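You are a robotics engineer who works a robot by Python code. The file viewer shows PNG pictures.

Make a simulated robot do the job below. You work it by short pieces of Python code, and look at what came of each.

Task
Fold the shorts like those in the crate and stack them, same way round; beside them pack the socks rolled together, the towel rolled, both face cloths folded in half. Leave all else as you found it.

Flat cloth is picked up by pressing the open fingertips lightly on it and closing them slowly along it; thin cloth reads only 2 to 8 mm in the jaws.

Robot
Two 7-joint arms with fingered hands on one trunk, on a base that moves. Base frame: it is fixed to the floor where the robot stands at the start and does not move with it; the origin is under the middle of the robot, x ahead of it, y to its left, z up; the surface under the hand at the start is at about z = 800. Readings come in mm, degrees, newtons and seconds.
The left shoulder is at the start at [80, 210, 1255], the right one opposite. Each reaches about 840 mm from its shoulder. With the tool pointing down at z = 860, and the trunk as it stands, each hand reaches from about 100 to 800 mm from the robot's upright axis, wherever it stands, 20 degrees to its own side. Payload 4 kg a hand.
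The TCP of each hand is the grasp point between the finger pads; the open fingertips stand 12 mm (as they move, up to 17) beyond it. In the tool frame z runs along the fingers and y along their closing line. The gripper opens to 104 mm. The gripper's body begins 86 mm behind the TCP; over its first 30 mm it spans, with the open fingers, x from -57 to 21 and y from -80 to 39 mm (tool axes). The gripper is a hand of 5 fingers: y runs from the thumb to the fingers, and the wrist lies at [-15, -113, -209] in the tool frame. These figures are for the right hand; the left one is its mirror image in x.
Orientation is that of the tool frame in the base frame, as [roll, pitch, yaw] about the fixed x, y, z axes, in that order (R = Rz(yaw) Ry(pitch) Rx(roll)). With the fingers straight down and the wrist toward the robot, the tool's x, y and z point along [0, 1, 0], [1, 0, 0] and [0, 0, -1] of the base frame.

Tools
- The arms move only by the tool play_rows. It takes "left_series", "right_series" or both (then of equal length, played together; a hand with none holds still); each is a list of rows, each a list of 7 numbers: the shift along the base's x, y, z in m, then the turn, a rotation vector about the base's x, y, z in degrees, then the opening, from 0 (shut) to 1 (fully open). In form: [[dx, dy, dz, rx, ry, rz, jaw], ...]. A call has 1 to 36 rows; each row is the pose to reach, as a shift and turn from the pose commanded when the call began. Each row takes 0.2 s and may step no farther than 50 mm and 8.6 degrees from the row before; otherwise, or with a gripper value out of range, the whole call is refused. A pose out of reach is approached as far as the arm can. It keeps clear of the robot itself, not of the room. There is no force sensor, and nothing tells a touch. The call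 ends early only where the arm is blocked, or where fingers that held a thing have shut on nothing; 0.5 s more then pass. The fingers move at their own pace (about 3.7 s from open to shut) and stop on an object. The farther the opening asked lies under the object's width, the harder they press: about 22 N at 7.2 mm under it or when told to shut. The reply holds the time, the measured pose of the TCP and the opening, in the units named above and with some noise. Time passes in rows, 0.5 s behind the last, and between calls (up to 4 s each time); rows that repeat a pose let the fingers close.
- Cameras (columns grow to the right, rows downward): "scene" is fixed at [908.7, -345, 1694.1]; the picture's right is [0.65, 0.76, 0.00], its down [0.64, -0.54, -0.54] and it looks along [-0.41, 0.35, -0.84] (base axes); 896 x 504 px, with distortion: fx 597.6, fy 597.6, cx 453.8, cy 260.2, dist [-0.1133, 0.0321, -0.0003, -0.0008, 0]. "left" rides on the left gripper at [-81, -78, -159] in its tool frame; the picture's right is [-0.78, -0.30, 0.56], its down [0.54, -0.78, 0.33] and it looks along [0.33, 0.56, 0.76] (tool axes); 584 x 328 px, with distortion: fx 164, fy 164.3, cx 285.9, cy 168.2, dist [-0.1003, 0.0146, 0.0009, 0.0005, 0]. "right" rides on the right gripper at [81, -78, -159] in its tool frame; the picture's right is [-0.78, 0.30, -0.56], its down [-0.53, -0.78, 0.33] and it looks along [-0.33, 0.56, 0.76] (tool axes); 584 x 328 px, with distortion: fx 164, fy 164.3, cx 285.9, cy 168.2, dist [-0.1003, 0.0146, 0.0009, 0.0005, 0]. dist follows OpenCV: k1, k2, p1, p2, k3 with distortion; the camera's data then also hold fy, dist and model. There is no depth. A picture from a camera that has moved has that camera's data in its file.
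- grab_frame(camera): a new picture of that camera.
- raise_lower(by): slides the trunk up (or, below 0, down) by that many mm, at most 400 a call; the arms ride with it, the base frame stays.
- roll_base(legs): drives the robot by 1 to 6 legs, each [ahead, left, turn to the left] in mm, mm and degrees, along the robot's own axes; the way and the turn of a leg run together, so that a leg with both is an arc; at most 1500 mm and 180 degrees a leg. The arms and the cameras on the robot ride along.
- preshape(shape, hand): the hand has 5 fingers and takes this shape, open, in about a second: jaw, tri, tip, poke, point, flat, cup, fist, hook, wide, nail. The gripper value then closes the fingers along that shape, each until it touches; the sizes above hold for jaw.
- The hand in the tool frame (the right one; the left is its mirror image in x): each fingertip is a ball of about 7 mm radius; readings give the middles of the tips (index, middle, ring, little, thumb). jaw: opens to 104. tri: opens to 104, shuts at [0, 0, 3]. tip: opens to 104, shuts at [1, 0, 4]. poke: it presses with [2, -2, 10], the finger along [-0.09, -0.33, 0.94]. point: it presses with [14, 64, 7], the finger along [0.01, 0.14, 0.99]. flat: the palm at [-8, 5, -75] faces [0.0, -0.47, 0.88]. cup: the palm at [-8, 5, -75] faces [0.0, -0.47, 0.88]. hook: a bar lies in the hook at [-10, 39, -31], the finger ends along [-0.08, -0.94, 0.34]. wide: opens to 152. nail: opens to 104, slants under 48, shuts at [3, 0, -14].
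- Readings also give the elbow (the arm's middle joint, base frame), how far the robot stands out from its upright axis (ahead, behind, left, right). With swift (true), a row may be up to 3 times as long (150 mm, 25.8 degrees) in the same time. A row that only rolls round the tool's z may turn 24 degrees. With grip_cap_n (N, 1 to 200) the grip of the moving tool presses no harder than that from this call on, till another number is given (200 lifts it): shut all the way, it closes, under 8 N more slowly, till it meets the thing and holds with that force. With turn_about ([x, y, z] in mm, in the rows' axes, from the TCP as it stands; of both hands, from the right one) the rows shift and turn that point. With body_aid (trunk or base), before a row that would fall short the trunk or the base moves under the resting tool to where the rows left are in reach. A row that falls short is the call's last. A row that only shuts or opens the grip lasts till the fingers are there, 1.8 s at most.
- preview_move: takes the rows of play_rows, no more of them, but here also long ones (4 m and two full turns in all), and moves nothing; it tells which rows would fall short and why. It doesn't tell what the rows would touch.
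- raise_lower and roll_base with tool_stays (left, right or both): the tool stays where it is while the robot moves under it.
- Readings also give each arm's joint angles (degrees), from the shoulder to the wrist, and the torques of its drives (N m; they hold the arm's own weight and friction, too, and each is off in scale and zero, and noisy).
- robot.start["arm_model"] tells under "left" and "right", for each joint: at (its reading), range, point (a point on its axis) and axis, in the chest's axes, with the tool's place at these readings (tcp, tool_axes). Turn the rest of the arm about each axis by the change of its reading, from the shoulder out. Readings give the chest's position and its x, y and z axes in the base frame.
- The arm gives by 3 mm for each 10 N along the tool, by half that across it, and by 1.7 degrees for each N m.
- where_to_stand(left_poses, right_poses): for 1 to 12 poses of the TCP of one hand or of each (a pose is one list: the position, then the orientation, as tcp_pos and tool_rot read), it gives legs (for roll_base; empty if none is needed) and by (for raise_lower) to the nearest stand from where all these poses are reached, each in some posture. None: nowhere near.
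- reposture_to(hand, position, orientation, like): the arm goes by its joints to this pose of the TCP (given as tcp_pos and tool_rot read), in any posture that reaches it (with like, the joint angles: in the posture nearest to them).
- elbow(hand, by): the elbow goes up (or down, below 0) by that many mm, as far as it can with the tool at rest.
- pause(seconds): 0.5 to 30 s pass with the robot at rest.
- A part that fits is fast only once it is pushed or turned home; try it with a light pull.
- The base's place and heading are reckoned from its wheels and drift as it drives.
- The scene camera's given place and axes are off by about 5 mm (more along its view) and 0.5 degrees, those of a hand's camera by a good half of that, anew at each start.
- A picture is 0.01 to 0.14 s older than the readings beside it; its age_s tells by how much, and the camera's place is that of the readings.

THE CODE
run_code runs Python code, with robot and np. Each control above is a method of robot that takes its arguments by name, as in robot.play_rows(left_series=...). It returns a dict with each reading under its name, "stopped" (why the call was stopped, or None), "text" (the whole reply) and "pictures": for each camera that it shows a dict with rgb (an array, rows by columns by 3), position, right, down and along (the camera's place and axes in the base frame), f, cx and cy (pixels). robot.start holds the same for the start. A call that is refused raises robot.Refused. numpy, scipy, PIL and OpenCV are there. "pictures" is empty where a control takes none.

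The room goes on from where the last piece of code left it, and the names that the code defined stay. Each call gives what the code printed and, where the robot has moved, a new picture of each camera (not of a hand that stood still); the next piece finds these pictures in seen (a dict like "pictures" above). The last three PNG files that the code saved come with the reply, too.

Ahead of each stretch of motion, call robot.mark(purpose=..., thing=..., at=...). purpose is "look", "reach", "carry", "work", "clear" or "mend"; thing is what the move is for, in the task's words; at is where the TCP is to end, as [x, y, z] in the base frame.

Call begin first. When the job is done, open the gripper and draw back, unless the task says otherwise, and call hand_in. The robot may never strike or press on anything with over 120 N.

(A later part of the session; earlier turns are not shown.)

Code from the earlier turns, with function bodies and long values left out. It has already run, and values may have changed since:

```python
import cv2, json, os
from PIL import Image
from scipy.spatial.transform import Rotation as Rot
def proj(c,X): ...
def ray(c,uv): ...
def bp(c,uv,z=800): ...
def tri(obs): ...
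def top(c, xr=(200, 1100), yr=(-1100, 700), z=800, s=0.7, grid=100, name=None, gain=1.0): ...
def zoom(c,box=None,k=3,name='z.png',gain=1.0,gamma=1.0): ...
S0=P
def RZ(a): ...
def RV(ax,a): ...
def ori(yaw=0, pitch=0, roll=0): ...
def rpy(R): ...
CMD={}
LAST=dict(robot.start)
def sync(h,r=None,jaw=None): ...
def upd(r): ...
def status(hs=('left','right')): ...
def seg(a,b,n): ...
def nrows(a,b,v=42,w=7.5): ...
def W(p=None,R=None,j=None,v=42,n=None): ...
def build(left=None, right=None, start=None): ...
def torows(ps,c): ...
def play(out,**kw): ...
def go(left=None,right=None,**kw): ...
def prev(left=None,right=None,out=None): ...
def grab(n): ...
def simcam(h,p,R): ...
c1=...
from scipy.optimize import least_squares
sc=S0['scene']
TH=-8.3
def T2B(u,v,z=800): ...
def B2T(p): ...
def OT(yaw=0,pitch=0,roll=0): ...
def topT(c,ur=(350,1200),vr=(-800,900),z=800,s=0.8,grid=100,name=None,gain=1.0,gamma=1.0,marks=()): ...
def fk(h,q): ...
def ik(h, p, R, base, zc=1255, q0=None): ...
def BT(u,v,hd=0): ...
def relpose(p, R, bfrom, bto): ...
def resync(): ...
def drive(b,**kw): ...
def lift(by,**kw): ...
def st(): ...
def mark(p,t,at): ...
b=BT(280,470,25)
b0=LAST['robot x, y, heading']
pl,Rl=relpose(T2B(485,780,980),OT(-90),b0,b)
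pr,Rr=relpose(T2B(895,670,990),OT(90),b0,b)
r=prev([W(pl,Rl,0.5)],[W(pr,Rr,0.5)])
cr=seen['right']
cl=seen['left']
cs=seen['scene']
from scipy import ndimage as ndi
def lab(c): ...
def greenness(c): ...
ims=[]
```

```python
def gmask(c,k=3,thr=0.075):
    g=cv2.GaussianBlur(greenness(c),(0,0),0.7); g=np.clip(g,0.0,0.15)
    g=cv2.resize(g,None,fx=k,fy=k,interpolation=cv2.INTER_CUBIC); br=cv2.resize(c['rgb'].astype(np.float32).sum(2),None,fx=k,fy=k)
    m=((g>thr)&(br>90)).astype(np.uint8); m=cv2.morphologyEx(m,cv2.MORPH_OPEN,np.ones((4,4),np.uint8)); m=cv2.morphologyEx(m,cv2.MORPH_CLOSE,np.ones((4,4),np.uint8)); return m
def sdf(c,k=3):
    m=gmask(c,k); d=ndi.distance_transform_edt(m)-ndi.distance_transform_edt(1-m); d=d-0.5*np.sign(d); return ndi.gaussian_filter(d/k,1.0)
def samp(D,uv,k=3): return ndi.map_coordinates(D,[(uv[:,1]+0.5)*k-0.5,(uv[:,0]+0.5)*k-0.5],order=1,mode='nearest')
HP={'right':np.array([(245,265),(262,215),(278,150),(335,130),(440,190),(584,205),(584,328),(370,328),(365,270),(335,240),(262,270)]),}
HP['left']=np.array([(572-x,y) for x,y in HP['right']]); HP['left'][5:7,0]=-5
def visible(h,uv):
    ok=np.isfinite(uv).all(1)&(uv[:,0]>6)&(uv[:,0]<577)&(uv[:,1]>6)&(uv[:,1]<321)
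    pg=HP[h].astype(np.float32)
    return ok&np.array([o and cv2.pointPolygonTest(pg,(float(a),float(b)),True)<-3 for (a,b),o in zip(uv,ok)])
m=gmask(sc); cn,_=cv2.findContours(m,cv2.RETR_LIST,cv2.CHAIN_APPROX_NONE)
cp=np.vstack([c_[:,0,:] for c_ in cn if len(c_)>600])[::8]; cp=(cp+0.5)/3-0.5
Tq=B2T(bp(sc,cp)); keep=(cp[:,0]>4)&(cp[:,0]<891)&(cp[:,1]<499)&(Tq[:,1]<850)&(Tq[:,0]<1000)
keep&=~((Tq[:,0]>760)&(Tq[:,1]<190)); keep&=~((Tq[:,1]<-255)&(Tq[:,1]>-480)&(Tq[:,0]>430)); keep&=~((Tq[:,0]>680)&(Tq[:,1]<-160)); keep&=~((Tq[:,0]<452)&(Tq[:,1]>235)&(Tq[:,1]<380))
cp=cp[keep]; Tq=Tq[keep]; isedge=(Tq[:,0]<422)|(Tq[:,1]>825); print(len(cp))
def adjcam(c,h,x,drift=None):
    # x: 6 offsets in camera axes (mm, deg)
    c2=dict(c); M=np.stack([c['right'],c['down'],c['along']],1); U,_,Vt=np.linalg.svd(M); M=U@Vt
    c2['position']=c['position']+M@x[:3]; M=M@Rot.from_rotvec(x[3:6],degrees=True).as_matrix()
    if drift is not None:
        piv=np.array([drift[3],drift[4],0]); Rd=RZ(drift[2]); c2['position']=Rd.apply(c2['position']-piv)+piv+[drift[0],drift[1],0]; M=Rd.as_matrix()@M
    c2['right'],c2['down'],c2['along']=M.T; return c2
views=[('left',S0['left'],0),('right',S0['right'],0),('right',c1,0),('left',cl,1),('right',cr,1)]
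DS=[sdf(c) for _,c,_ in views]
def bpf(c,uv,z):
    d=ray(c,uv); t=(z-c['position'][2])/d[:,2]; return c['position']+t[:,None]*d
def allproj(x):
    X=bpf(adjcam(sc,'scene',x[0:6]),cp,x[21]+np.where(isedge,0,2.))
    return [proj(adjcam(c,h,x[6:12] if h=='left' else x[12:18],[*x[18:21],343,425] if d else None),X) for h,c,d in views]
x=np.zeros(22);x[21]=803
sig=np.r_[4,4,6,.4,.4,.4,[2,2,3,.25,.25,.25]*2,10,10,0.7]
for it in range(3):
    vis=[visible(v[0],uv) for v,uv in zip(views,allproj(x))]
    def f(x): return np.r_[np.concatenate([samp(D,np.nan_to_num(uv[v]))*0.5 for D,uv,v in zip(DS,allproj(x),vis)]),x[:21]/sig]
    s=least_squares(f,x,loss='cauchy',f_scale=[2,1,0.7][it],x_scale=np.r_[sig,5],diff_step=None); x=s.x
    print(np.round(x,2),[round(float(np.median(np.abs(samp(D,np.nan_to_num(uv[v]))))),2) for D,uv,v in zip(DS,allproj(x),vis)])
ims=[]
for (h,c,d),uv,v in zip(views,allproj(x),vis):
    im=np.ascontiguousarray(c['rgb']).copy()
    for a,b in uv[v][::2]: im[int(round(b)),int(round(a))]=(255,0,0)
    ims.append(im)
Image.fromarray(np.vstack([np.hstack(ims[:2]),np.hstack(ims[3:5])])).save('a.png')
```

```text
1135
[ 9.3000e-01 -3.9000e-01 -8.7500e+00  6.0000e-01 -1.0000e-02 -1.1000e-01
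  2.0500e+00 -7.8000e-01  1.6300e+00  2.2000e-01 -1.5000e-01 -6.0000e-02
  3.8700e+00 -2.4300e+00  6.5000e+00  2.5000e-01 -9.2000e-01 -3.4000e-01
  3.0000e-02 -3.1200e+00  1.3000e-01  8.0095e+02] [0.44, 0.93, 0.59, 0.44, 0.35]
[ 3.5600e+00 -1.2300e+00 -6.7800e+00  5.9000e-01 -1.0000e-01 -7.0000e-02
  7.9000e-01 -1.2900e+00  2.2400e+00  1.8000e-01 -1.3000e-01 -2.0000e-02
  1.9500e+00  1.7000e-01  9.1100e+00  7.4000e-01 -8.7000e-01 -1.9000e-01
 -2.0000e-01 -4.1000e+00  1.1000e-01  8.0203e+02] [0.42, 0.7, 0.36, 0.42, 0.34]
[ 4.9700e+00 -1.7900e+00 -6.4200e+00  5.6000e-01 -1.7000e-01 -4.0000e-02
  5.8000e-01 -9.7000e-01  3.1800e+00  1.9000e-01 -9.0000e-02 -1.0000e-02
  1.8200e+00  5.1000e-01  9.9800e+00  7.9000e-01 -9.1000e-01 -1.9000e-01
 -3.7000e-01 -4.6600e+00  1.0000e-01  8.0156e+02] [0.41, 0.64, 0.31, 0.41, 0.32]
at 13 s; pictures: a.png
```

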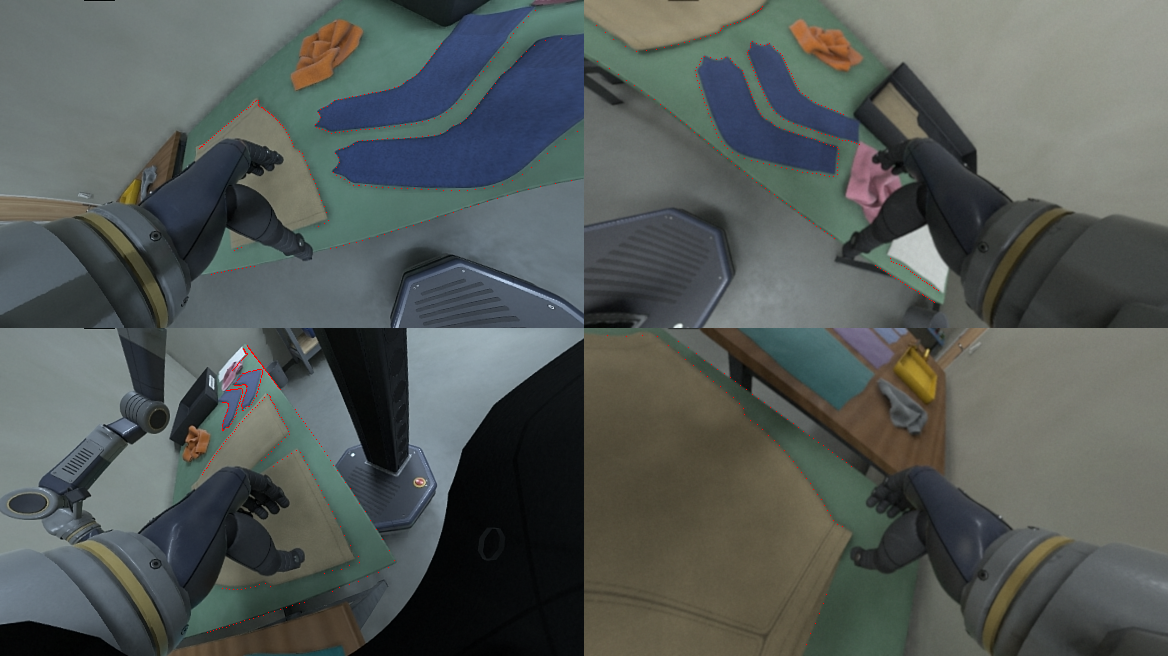

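```python
np.set_printoptions(suppress=True,linewidth=200)
XC={'scene':x[0:6].copy(),'left':x[6:12].copy(),'right':x[12:18].copy()}; ZT=801.5
DR=[x[18],x[19],x[20],343,425]
def C(h,c=None):
    c=c or seen[h]
    if h=='scene': return adjcam(c,h,XC[h],[-DR[0],-DR[1],-DR[2],DR[3],DR[4]])
    return adjcam(c,h,XC[h])
print('shorts',B2T(bp(C('scene',sc),[(876.5,293.5),(730.5,412),(690,233),(729.5,112),(638.5,161),(611,176),(497,235),(857,279),(712,392)],805)))
print('waist',B2T(bp(C('right',cr),[(268,204.5)],805)),'hem',B2T(bp(C('left',cl),[(354,231),(298,120),(287,104),(266,66)],805)))
a=topT(C('scene',sc),(380,1000),(100,900),z=805,s=0.9,gain=1.2,grid=50);b_=topT(C('left',cl),(380,1000),(100,900),z=805,s=0.9,grid=50);c_=topT(C('right',cr),(380,1000),(100,900),z=805,s=0.9,gain=1.3,grid=50)
Image.fromarray(np.vstack([np.hstack([a,b_]),np.hstack([c_,a//2+c_//2])])).save('a.png')
```

```text
shorts [[921.6 721.4 805. ]
 [926.1 324.9 805. ]
 [634.9 515.3 805. ]
 [441.6 833.6 805. ]
 [445.5 554.2 805. ]
 [446.9 478.5 805. ]
 [446.3 202.8 805. ]
 [880.8 714.9 805. ]
 [885.1 323.4 805. ]]
waist [[923.1 720.  805. ]] hem [[447.5 828.9 805. ]
 [444.6 551.3 805. ]
 [450.1 471.4 805. ]
 [451.5 194.5 805. ]]
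at 13 s; pictures: a.png
```

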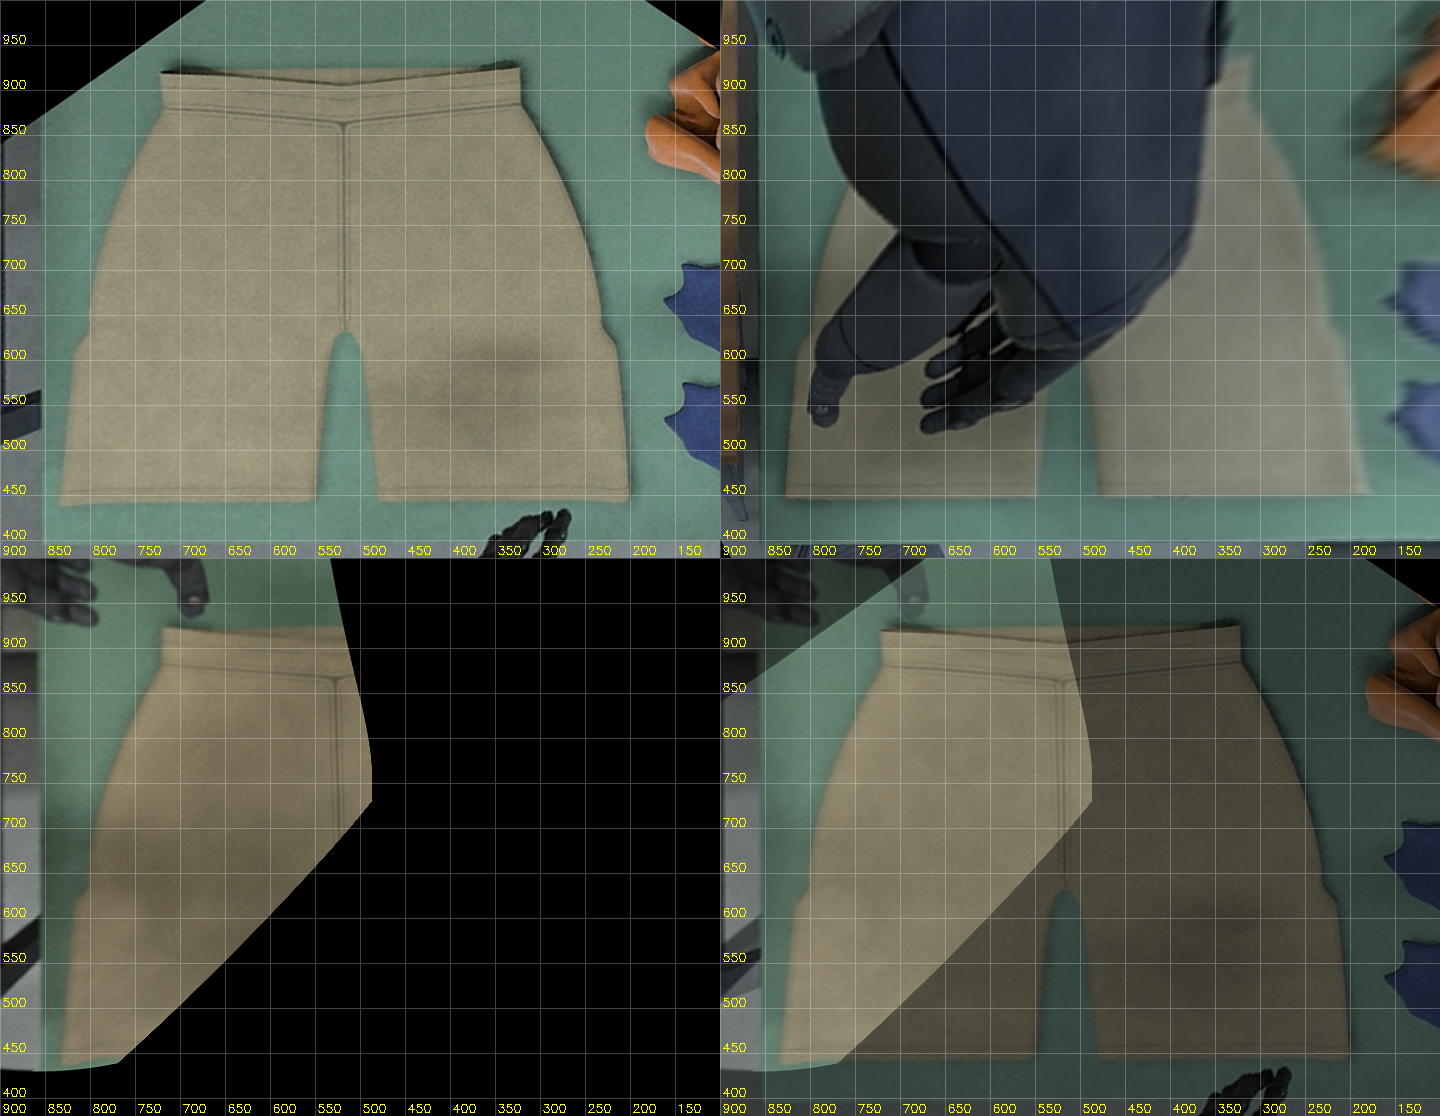

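```python
CMD['left'][2]=CMD['right'][2]=0.5
pl=T2B(472,795,815); pr=T2B(888,684,815.5)
L_=[W(pl+[0,0,20],OT(-90),0.4),W(pl,v=10)]; R_=[W(pr+[0,0,20],OT(90),0.4),W(pr,v=10)]
r=prev(L_,R_)
if 'every row is in reach' in r['text']:
    mark('reach','shorts',pr); go(L_,R_); st()
def zh(h,name,k=5,gain=1.3,c=None):
    zoom(c or seen[h],(180,110,400,290),k,name,gain=gain)
def both(name='a.png',k=4,gain=1.3):
    ims=[]
    for h in ('left','right'):
        c=grab(h); im=cv2.resize(np.ascontiguousarray(c['rgb'][110:290,190:390]),None,fx=k,fy=k,interpolation=cv2.INTER_CUBIC); ims.append(np.clip(im*gain,0,255).astype(np.uint8))
    Image.fromarray(np.hstack(ims)).save(name)
both()
```

```text
5 rows: every row is in reach
left fingertips at the last pose, as now bent (base frame): [[570.0, 686.0, 812.0], [587.0, 684.0, 812.0], [603.0, 680.0, 816.0], [619.0, 677.0, 828.0], [586.0, 752.0, 813.0]]
right fingertips at the last pose, as now bent (base frame): [[976.0, 582.0, 812.0], [993.0, 580.0, 812.0], [1009.0, 578.0, 816.0], [1024.0, 578.0, 828.0], [972.0, 515.0, 813.0]]
left T [471.9 794.3 815.6] err [-0.2 -0.6  0.6] rerr [ 0.1 -0.1  0. ] w 42.2 
  q [79.6, 44.8, -94.6, 99.7, 81.6, -95.6, -91.7] tau [-0.09, 8.55, 3.73, 5.15, 0.92, -0.11, -0.03] elb [185.7 895.2 993. ] 
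  tips [[-5.5, 28.4, 4.1], [10.7, 28.4, 4.6], [26.6, 28.7, -1.0], [42.9, 30.0, -11.7], [-0.1, -28.4, 3.3]] tipz [811.4 811.  816.6 827.3 812.3]
right T [887.7 683.5 815.7] err [-0.3 -0.4  0.2] rerr [-0.1  0.1  0. ] w 41.2 
  q [11.5, 58.5, -50.0, 37.3, 71.5, -62.3, -57.4] tau [0.96, 14.87, 2.38, 5.0, 0.65, 0.44, -0.01] elb [ 685.3  359.7 1037. ] 
  tips [[5.6, 28.3, 4.4], [-10.8, 28.1, 4.2], [-27.6, 27.8, -0.2], [-42.9, 30.4, -11.4], [0.6, -28.3, 3.5]] tipz [811.3 811.4 815.8 827.  812.3]
t 14.7 base [343.3, 425.0, 17.1] chest [345.2, 427.2, 1204.6] stopped None
at 15 s; pictures: scene, right, left, a.png
```

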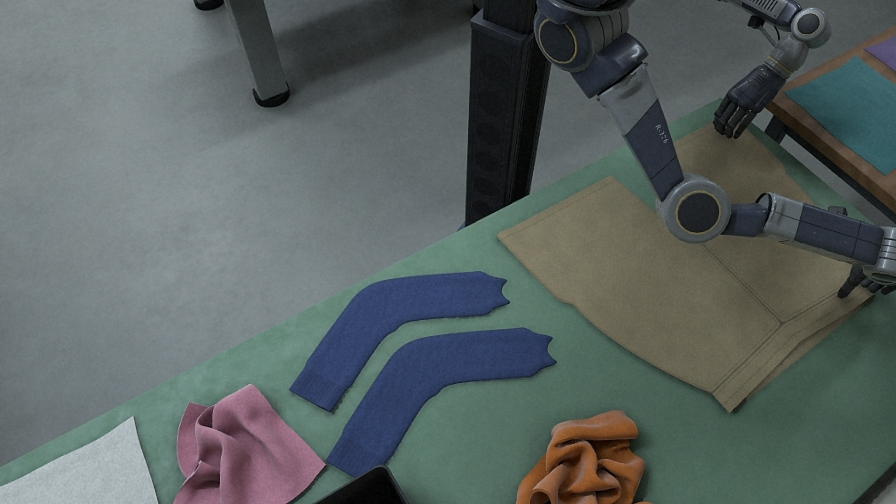

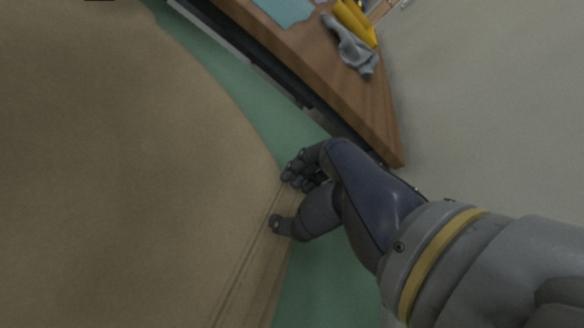

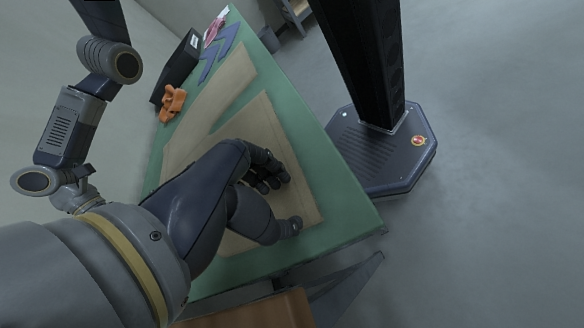

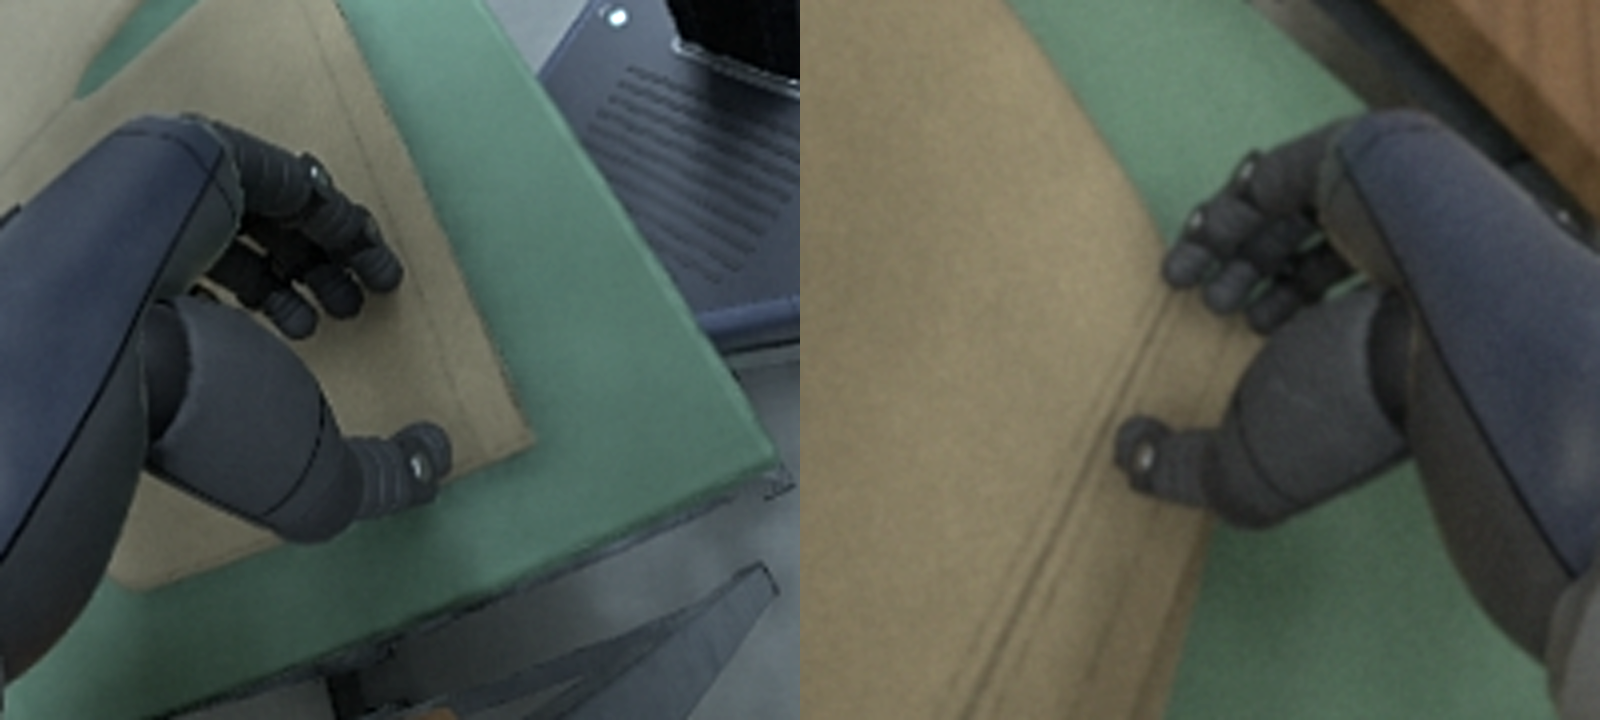

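```python
go([W(pl+[0,0,-4])],[W(pr+[0,0,-4])]); st(); both()
```

```text
left T [471.7 793.9 813.2] err [-0.4 -1.   2.2] rerr [-0.  -0.1  0.1] w 42.2 
  q [79.6, 44.6, -94.9, 99.3, 81.4, -95.4, -92.2] tau [-0.17, 7.35, 2.57, 4.29, 0.36, 0.02, -0.05] elb [185.9 894.2 992. ] 
  tips [[-5.5, 28.4, 4.1], [10.7, 28.4, 4.6], [26.6, 28.7, -1.0], [42.9, 30.0, -11.7], [-0.1, -28.4, 3.3]] tipz [809.1 808.6 814.2 825.  809.9]
right T [887.9 684.  813.7] err [-0.1  0.1  2.2] rerr [-0.1  0.  -0. ] w 42.2 
  q [11.1, 58.5, -49.8, 36.5, 71.6, -61.9, -57.9] tau [0.44, 13.05, 1.54, 3.65, 0.32, 0.24, -0.02] elb [ 685.   361.7 1037. ] 
  tips [[5.6, 28.3, 4.4], [-10.2, 28.1, 2.7], [-27.6, 27.8, -0.2], [-42.9, 30.4, -11.4], [0.6, -28.3, 3.5]] tipz [809.3 811.  813.9 825.  810.2]
t 15.2 base [343.3, 425.0, 17.1] chest [344.4, 426.8, 1204.7] stopped None
at 15 s; pictures: scene, a.png
```

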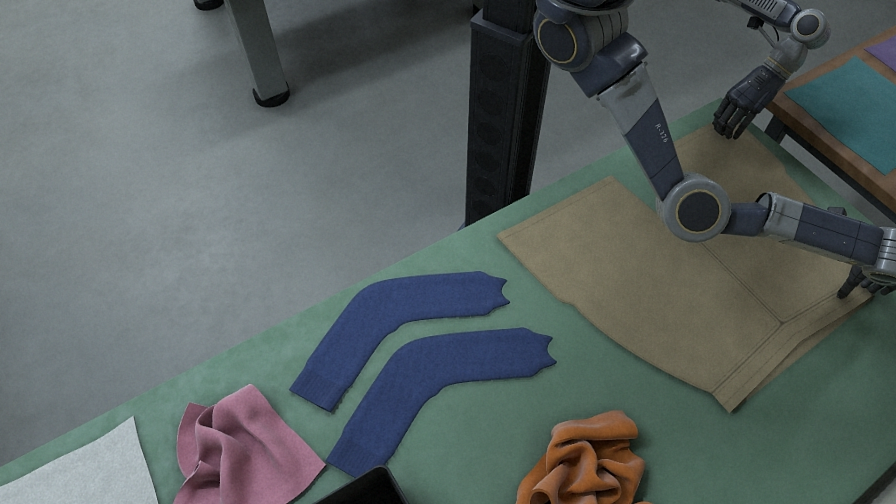

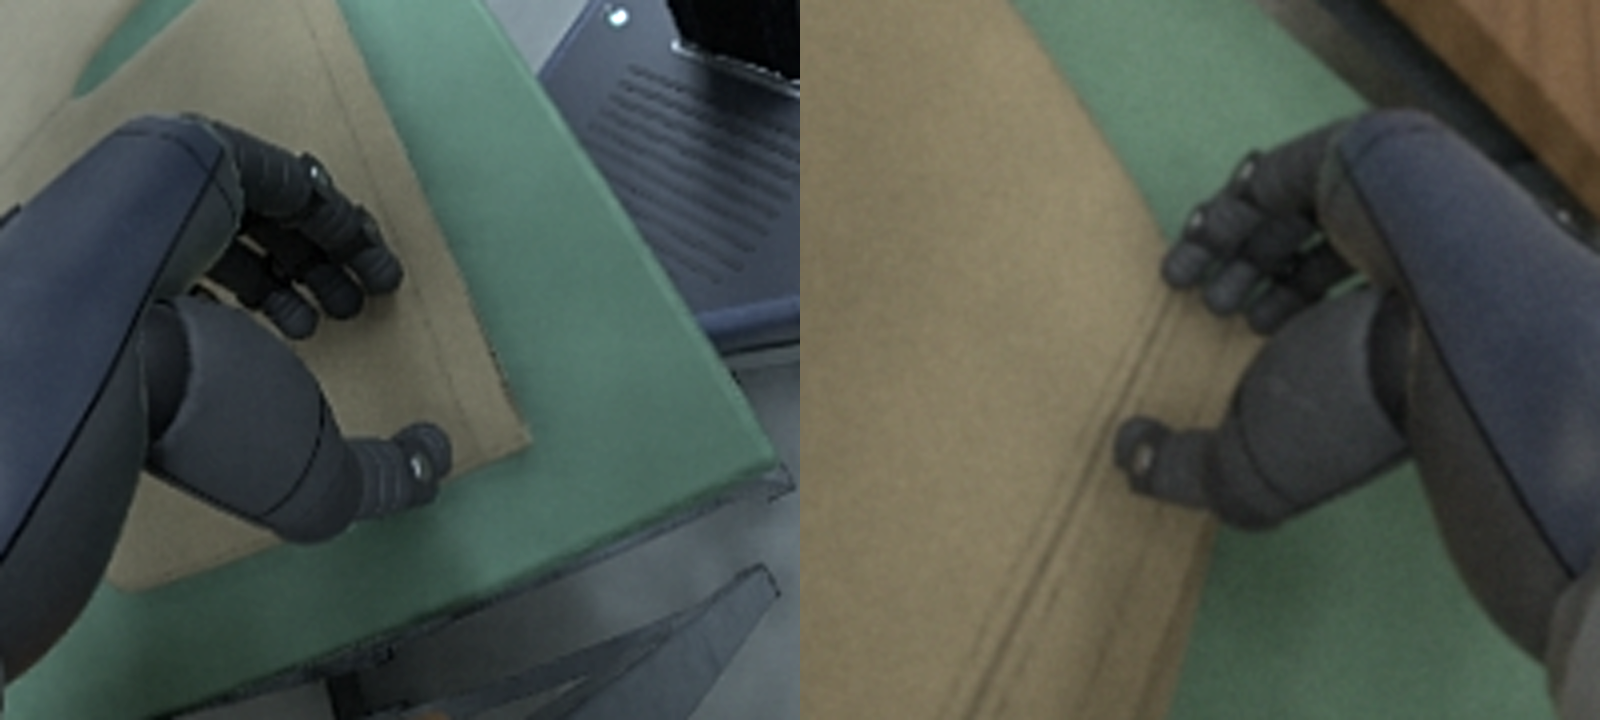

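```python
pl=T2B(472,795,810); pr=T2B(888,684,810.3)
mark('work','shorts',T2B(888,665,835))
go([W(pl,OT(-90,1)),W(T2B(472,777,810),j=0.06,n=9),W(j=0,n=3)],[W(pr,OT(90,1)),W(T2B(888,666,810.3),j=0.06,n=9),W(j=0,n=3)]); st(); both('a.png')
go([W(T2B(472,772,840),v=12)],[W(T2B(888,661,840),v=12)]); st(); both('b.png')
```

```text
left T [472.2 775.6 812.9] err [-0.  -1.4  2.9] rerr [-0.3 -0.2  0.1] w 5.6 
  q [80.0, 42.9, -96.2, 100.8, 81.0, -94.8, -90.6] tau [-0.46, 7.2, 1.89, 3.79, 0.15, -0.32, 0.02] elb [185.9 887.1 986. ] 
  tips [[-7.1, 10.2, 3.3], [11.9, 8.1, 2.6], [26.3, 5.1, 0.7], [42.5, 6.8, -12.1], [-0.6, -3.2, 0.0]] tipz [809.8 810.5 812.4 825.3 812.8]
right T [888.5 667.7 813.8] err [0.8 1.6 3.5] rerr [ 0.4 -0.3  0. ] w 9.2 
  q [14.8, 56.2, -49.4, 40.6, 71.4, -62.7, -58.9] tau [1.72, 11.48, 0.88, 3.2, -0.31, -0.09, -0.04] elb [ 680.5  343.8 1027. ] 
  tips [[7.1, 12.4, 4.4], [-11.1, 12.2, 3.0], [-27.4, 6.9, 1.3], [-43.6, 8.6, -12.1], [2.2, -2.4, 0.1]] tipz [809.7 811.1 812.8 826.3 813.6]
t 18.7 base [343.3, 425.0, 17.1] chest [344.4, 426.8, 1204.6] stopped None
left T [471.3 771.1 840.9] err [-0.8 -0.8  0.9] rerr [-0.2 -0.1 -0. ] w 4.0 
  q [78.9, 44.3, -93.1, 104.9, 83.3, -97.4, -86.0] tau [-0.07, 7.91, 3.25, 5.14, 0.8, -0.03, 0.0] elb [189.  893.6 991. ] 
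  tips [[-4.6, 10.5, 3.9], [11.0, 7.0, 2.2], [26.6, 4.8, 0.4], [42.9, 6.5, -12.6], [-0.4, -2.3, 0.5]] tipz [837.2 838.9 840.6 853.7 840.4]
right T [887.6 661.1 839.7] err [-0.4  0.2 -0.3] rerr [-0.  0. -0.] w 5.3 
  q [17.1, 56.9, -49.6, 45.9, 69.9, -66.4, -55.1] tau [1.05, 14.97, 2.92, 4.99, 0.6, 0.63, -0.04] elb [ 683.8  335.2 1030. ] 
  tips [[7.1, 12.4, 4.4], [-11.2, 8.3, 3.0], [-26.8, 4.4, -0.2], [-42.8, 6.7, -11.6], [2.2, -0.9, -0.2]] tipz [835.5 836.8 840.  851.4 839.9]
t 19.9 base [343.3, 425.0, 17.1] chest [345.3, 427.1, 1204.6] stopped None
at 21 s; pictures: scene, right, left, a.png, b.png
```

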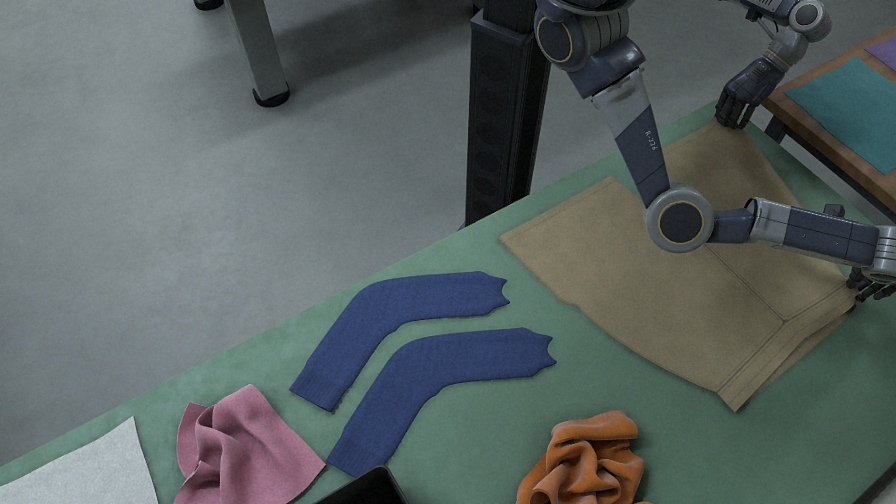

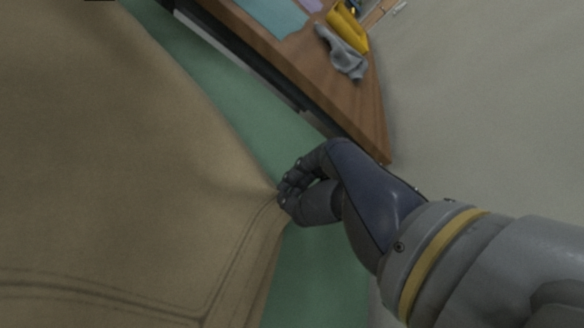

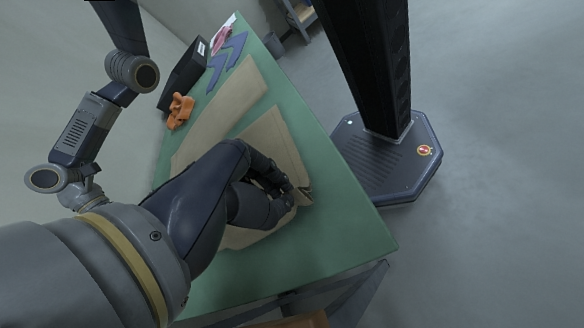

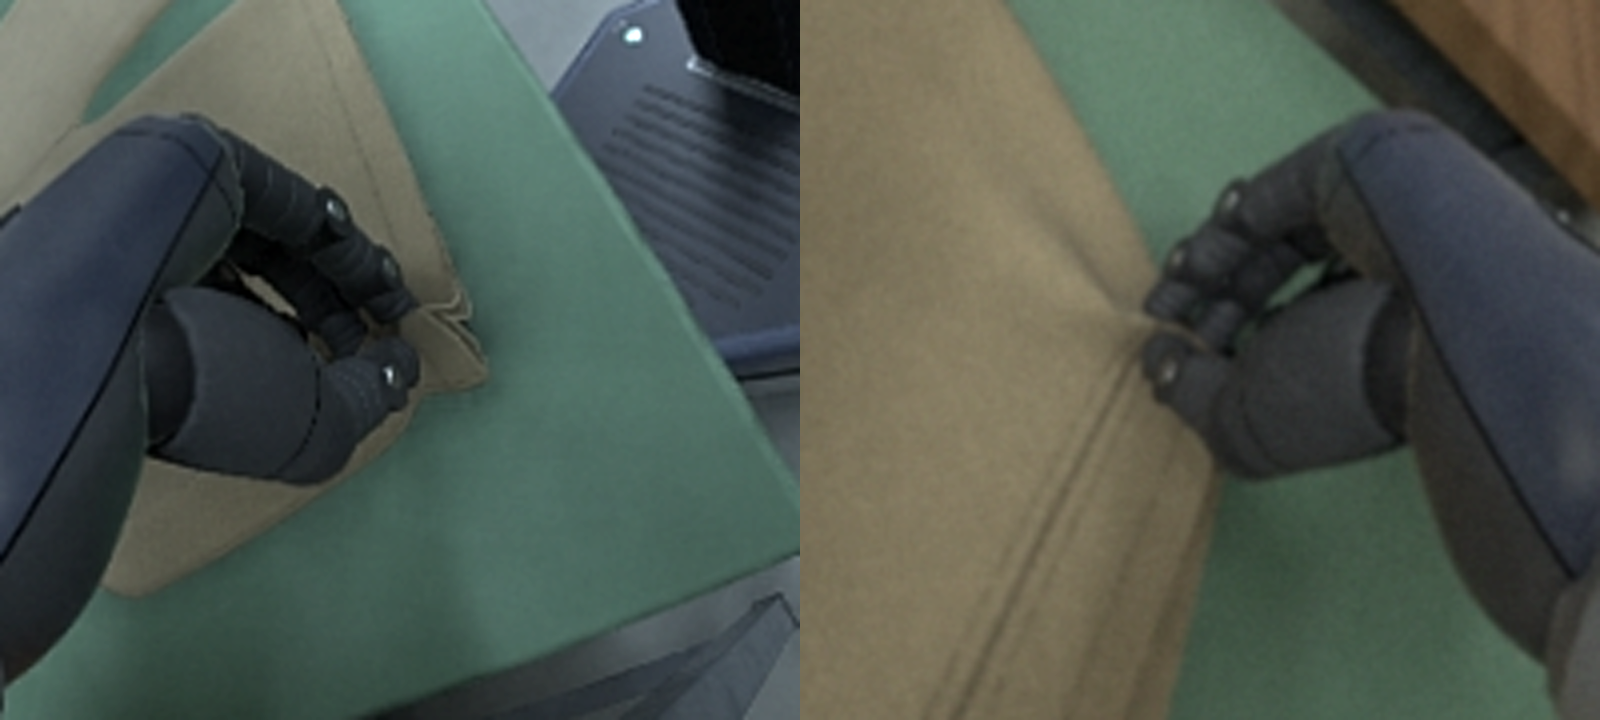

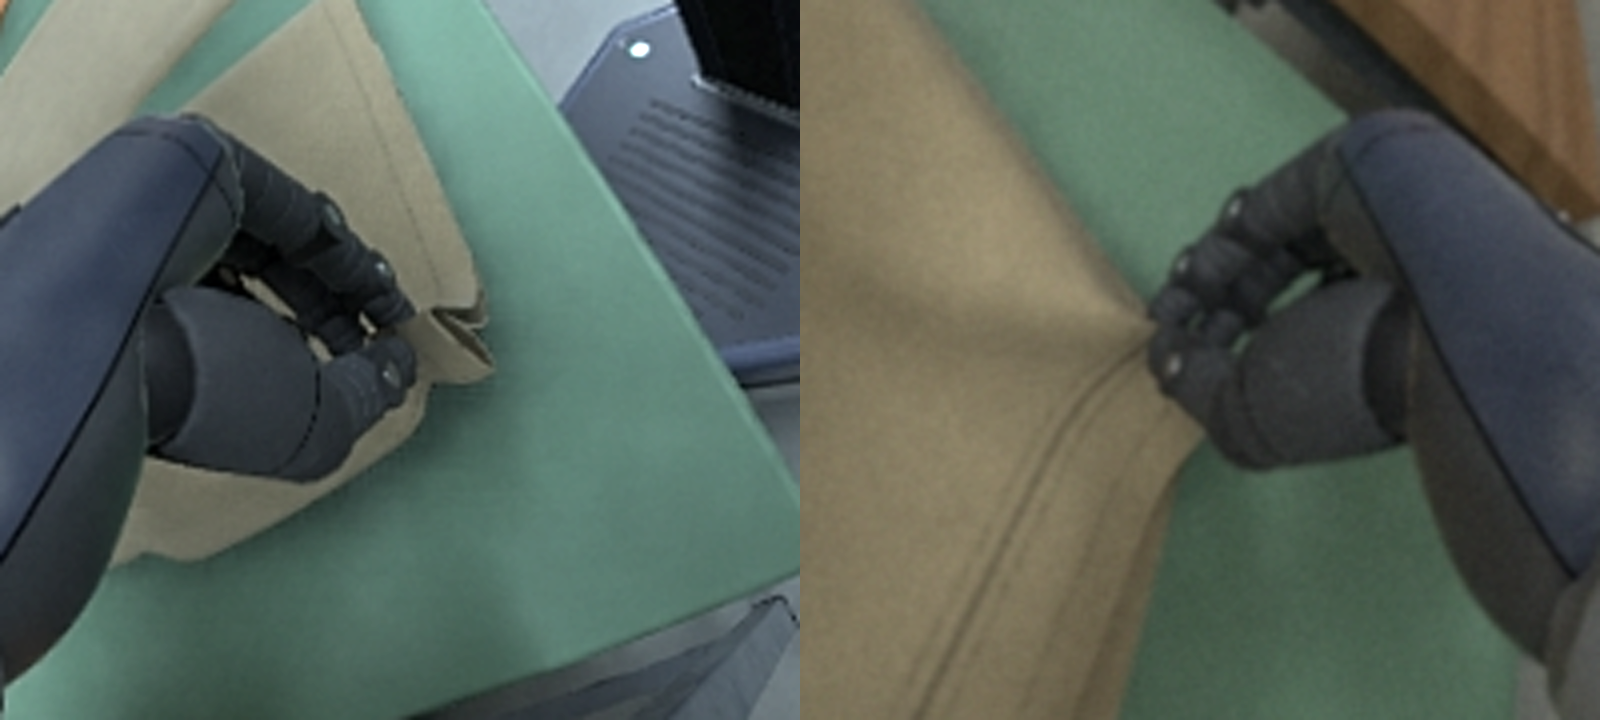

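```python
b=BT(280,270,25)
print(ik('left',T2B(472,280,835),OT(-90,-45),b,1205,[30,50,-100,100,60,-80,-10]),'\n',ik('right',T2B(888,400,835),OT(90,35),b,1205,LAST['right_joint angles']))
L_=[W(T2B(472,735,905),OT(-90,-8),v=30),W(T2B(472,645,965),OT(-90,-22),v=30)]; R_=[W(T2B(888,648,872),OT(90,5)),W(T2B(888,625,895),OT(90,12))]
r=prev(L_,R_)
if 'every row is in reach' in r['text']:
    mark('work','shorts',T2B(888,400,835))
    go(L_,R_); st(); Image.fromarray(grab('scene')['rgb']).save('a.png')
    if LAST['left_gripper_width']>1.5 and LAST['right_gripper_width']>1.5 and not LAST['stopped']:
        drive(BT(278.4,272,25.4)); st()
```

```text
(array([ -28.,   75., -105.,   92.,   75.,  -84.,    9.]), 0.0, array([ 552.7,  497.8, 1130.6]), array([ 487. ,  212.2, 1063.2])) 
 (array([ 28.,  40., -29.,  45.,  92., -71., -93.]), 0.0, array([618.1,  93.5, 964.8]), array([903. , 187. , 941.2]))
7 rows: every row is in reach
left fingertips at the last pose, as now bent (base frame): [[553.0, 562.0, 958.0], [570.0, 563.0, 960.0], [586.0, 562.0, 964.0], [600.0, 554.0, 974.0], [560.0, 571.0, 966.0]]
right fingertips at the last pose, as now bent (base frame): [[966.0, 503.0, 894.0], [982.0, 497.0, 894.0], [996.0, 491.0, 896.0], [1011.0, 487.0, 908.0], [968.0, 489.0, 895.0]]
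left T [472.1 643.7 965.4] err [-0.1 -1.3  0.4] rerr [ 0.1 -0.  -0.1] w 4.0 
  q [30.3, 68.3, -79.4, 128.3, 83.9, -97.4, -20.3] tau [0.03, 9.02, 3.45, 2.08, 0.14, 0.32, -0.01] elb [ 400.3  934.6 1090. ] 
  tips [[-4.6, 10.5, 3.9], [11.0, 7.0, 2.2], [26.6, 4.8, 0.4], [41.7, 5.6, -11.2], [-0.4, -2.3, 0.5]] tipz [957.8 960.7 963.2 973.7 965.8]
right T [888.4 624.2 895.2] err [ 0.3 -0.9  0.2] rerr [-0.3 -0.1 -0. ] w 1.0 
  q [28.5, 53.1, -46.5, 59.2, 76.1, -70.8, -57.7] tau [0.87, 13.48, 3.37, 5.08, 0.88, 0.72, -0.03] elb [ 670.5  287.8 1013. ] 
  tips [[5.1, 12.2, 4.6], [-12.3, 6.5, 3.5], [-27.0, 2.5, 0.1], [-41.8, 4.1, -11.7], [2.2, -0.9, -0.2]] tipz [893.2 893.1 895.7 907.6 895.2]
t 23.2 base [343.3, 425.0, 17.1] chest [345.8, 426.3, 1204.2] stopped None
at 23 s; pictures: scene, right, left, a.png
```

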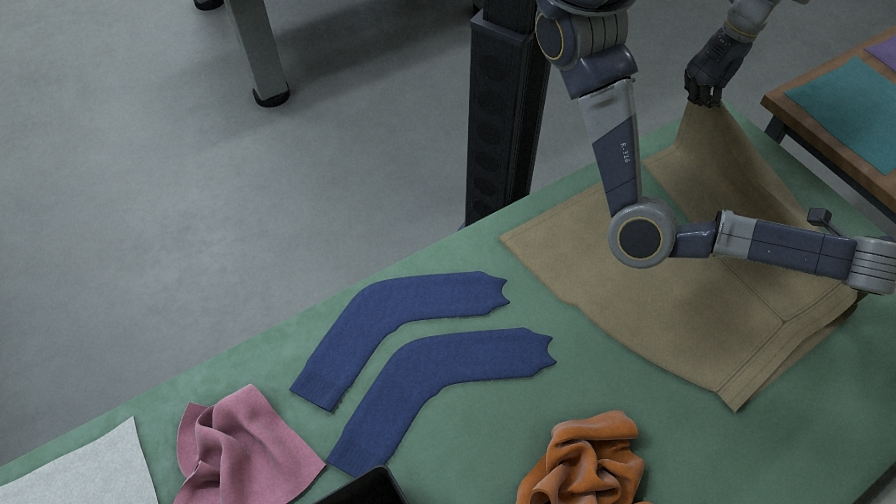

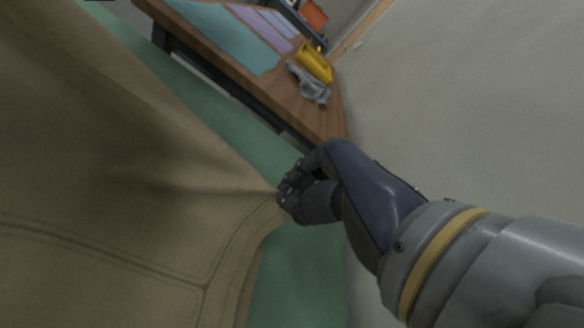

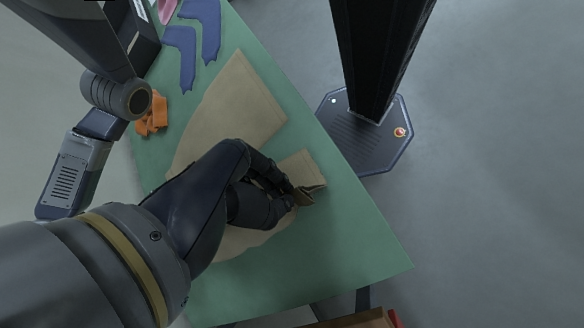

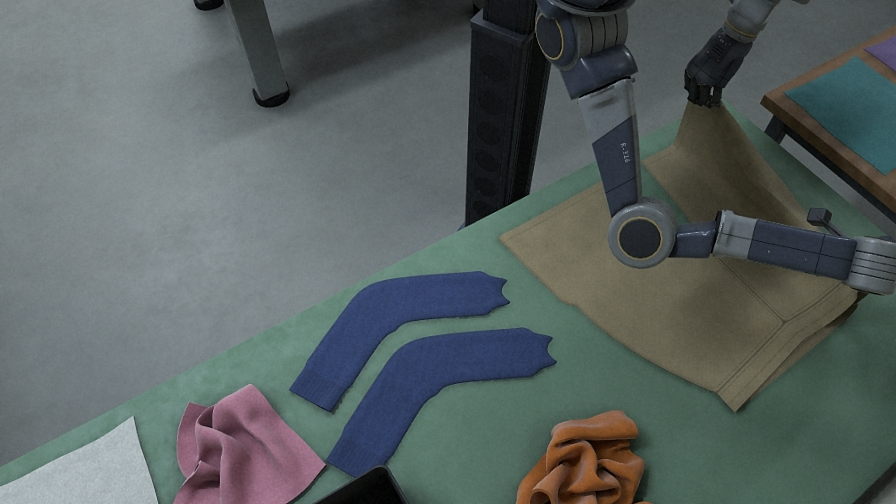

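```python
both('a.png'); zoom(seen['scene'],(640,150,896,440),4,'b.png',gain=1.3)
```

```text
at 23 s; pictures: a.png, b.png
```

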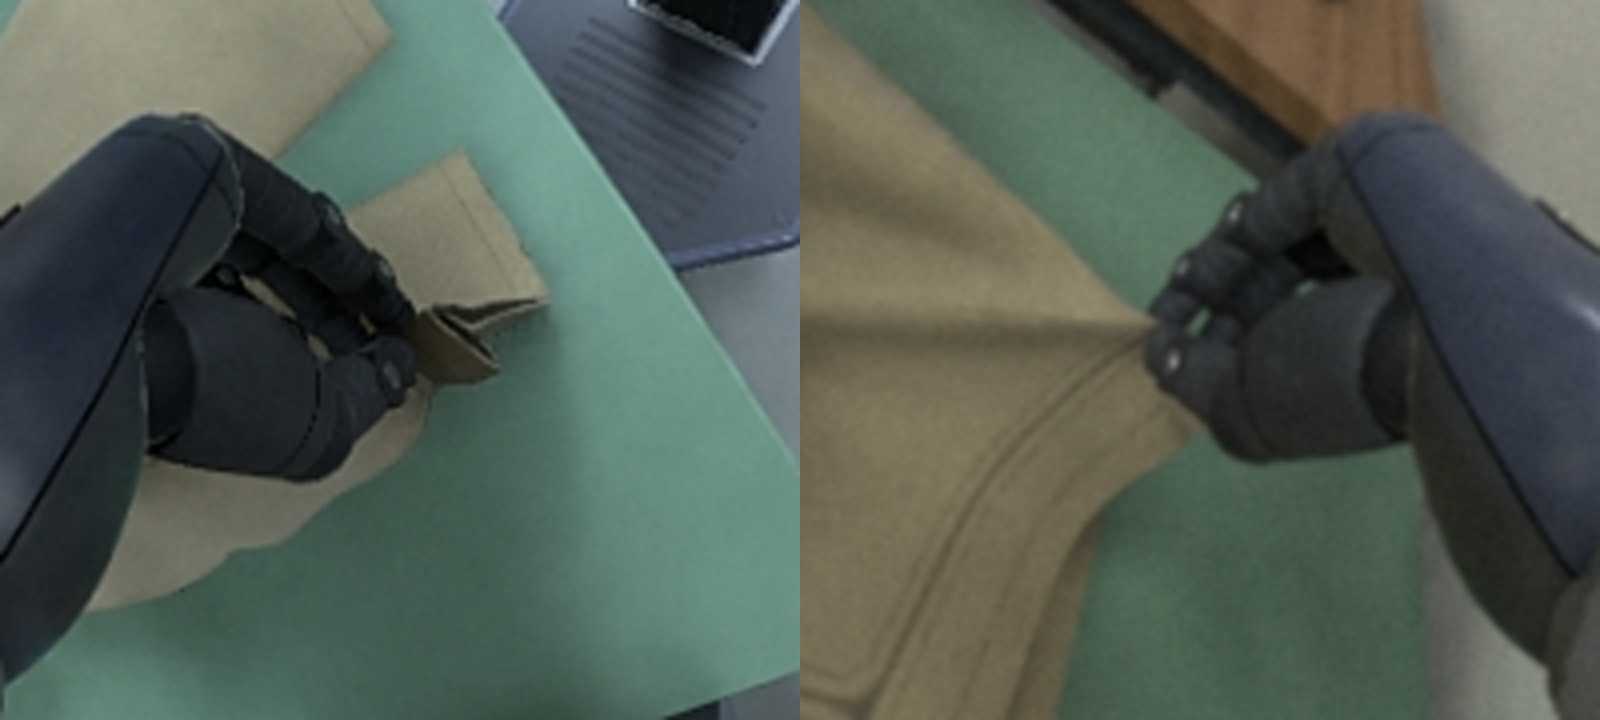

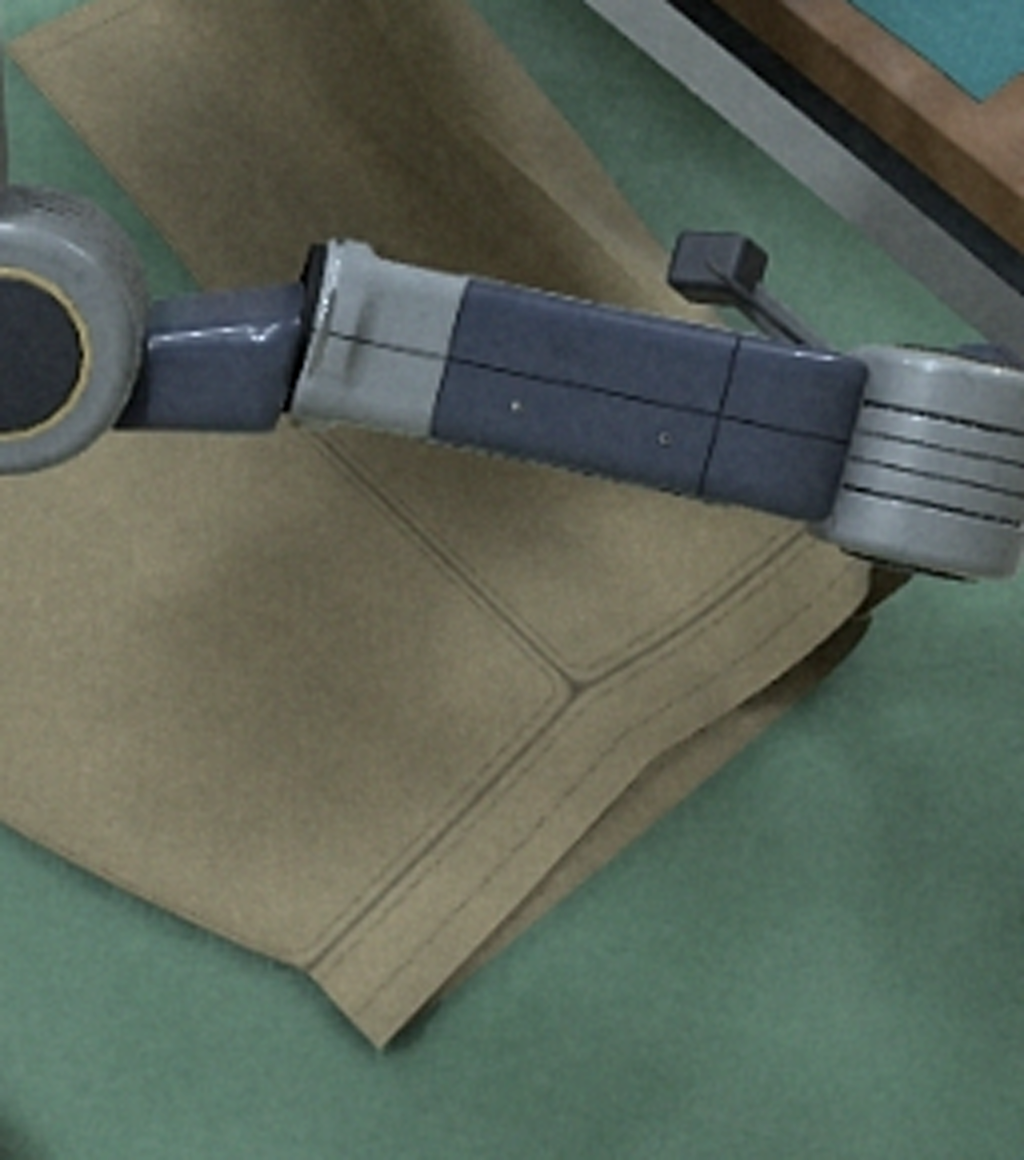

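```python
L_=[W(T2B(488,605,1030),OT(-90,-25),v=30)]; R_=[W(T2B(888,622,900),OT(90,14))]
r=prev(L_,R_)
if 'every row is in reach' in r['text']:
    go(L_,R_); Image.fromarray(grab('scene')['rgb']).save('a.png')
    if not LAST['stopped']:
        drive(BT(278.4,282,25.4)); st()
```

```text
3 rows: every row is in reach
left fingertips at the last pose, as now bent (base frame): [[563.0, 520.0, 1022.0], [580.0, 521.0, 1025.0], [596.0, 520.0, 1029.0], [610.0, 511.0, 1039.0], [570.0, 529.0, 1031.0]]
right fingertips at the last pose, as now bent (base frame): [[965.0, 501.0, 898.0], [981.0, 492.0, 899.0], [996.0, 486.0, 901.0], [1010.0, 482.0, 913.0], [966.0, 487.0, 900.0]]
base now [316.6, 235.0, 17.3] T [279.4 278.2] 25.6 wanted [316.2 238.9  17.1] None
left T [ 487.2  413.9 1030.4] err [0. 0. 0.] rerr [0. 0. 0.] w 3.3 
  q [14.0, 83.3, -69.7, 121.2, 96.5, -99.0, -8.3] tau [0.0, 10.5, 4.33, -0.77, 0.12, 0.23, -0.02] elb [ 475.8  708.1 1164. ] 
  tips [[-4.6, 10.5, 3.9], [11.0, 7.4, 2.9], [27.4, 3.3, -0.6], [41.7, 5.6, -11.2], [-0.4, -2.3, 0.5]] tipz [1022.4 1024.6 1029.5 1038.2 1030.9]
right T [887.3 432.2 899.5] err [0. 0. 0.] rerr [0. 0. 0.] w 1.0 
  q [29.6, 51.9, -45.4, 59.9, 77.6, -70.7, -59.5] tau [0.57, 13.68, 3.33, 5.0, 0.99, 0.73, -0.04] elb [ 665.4   94.  1009. ] 
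  tips [[5.1, 12.2, 4.6], [-12.3, 6.5, 3.5], [-27.0, 2.5, 0.1], [-41.8, 4.1, -11.7], [2.2, -0.9, -0.2]] tipz [898.1 897.7 900.  911.8 899.5]
t 27.2 base [316.6, 235.0, 17.3] chest [318.0, 237.8, 1205.7] stopped None
at 27 s; pictures: scene, right, left, a.png
```

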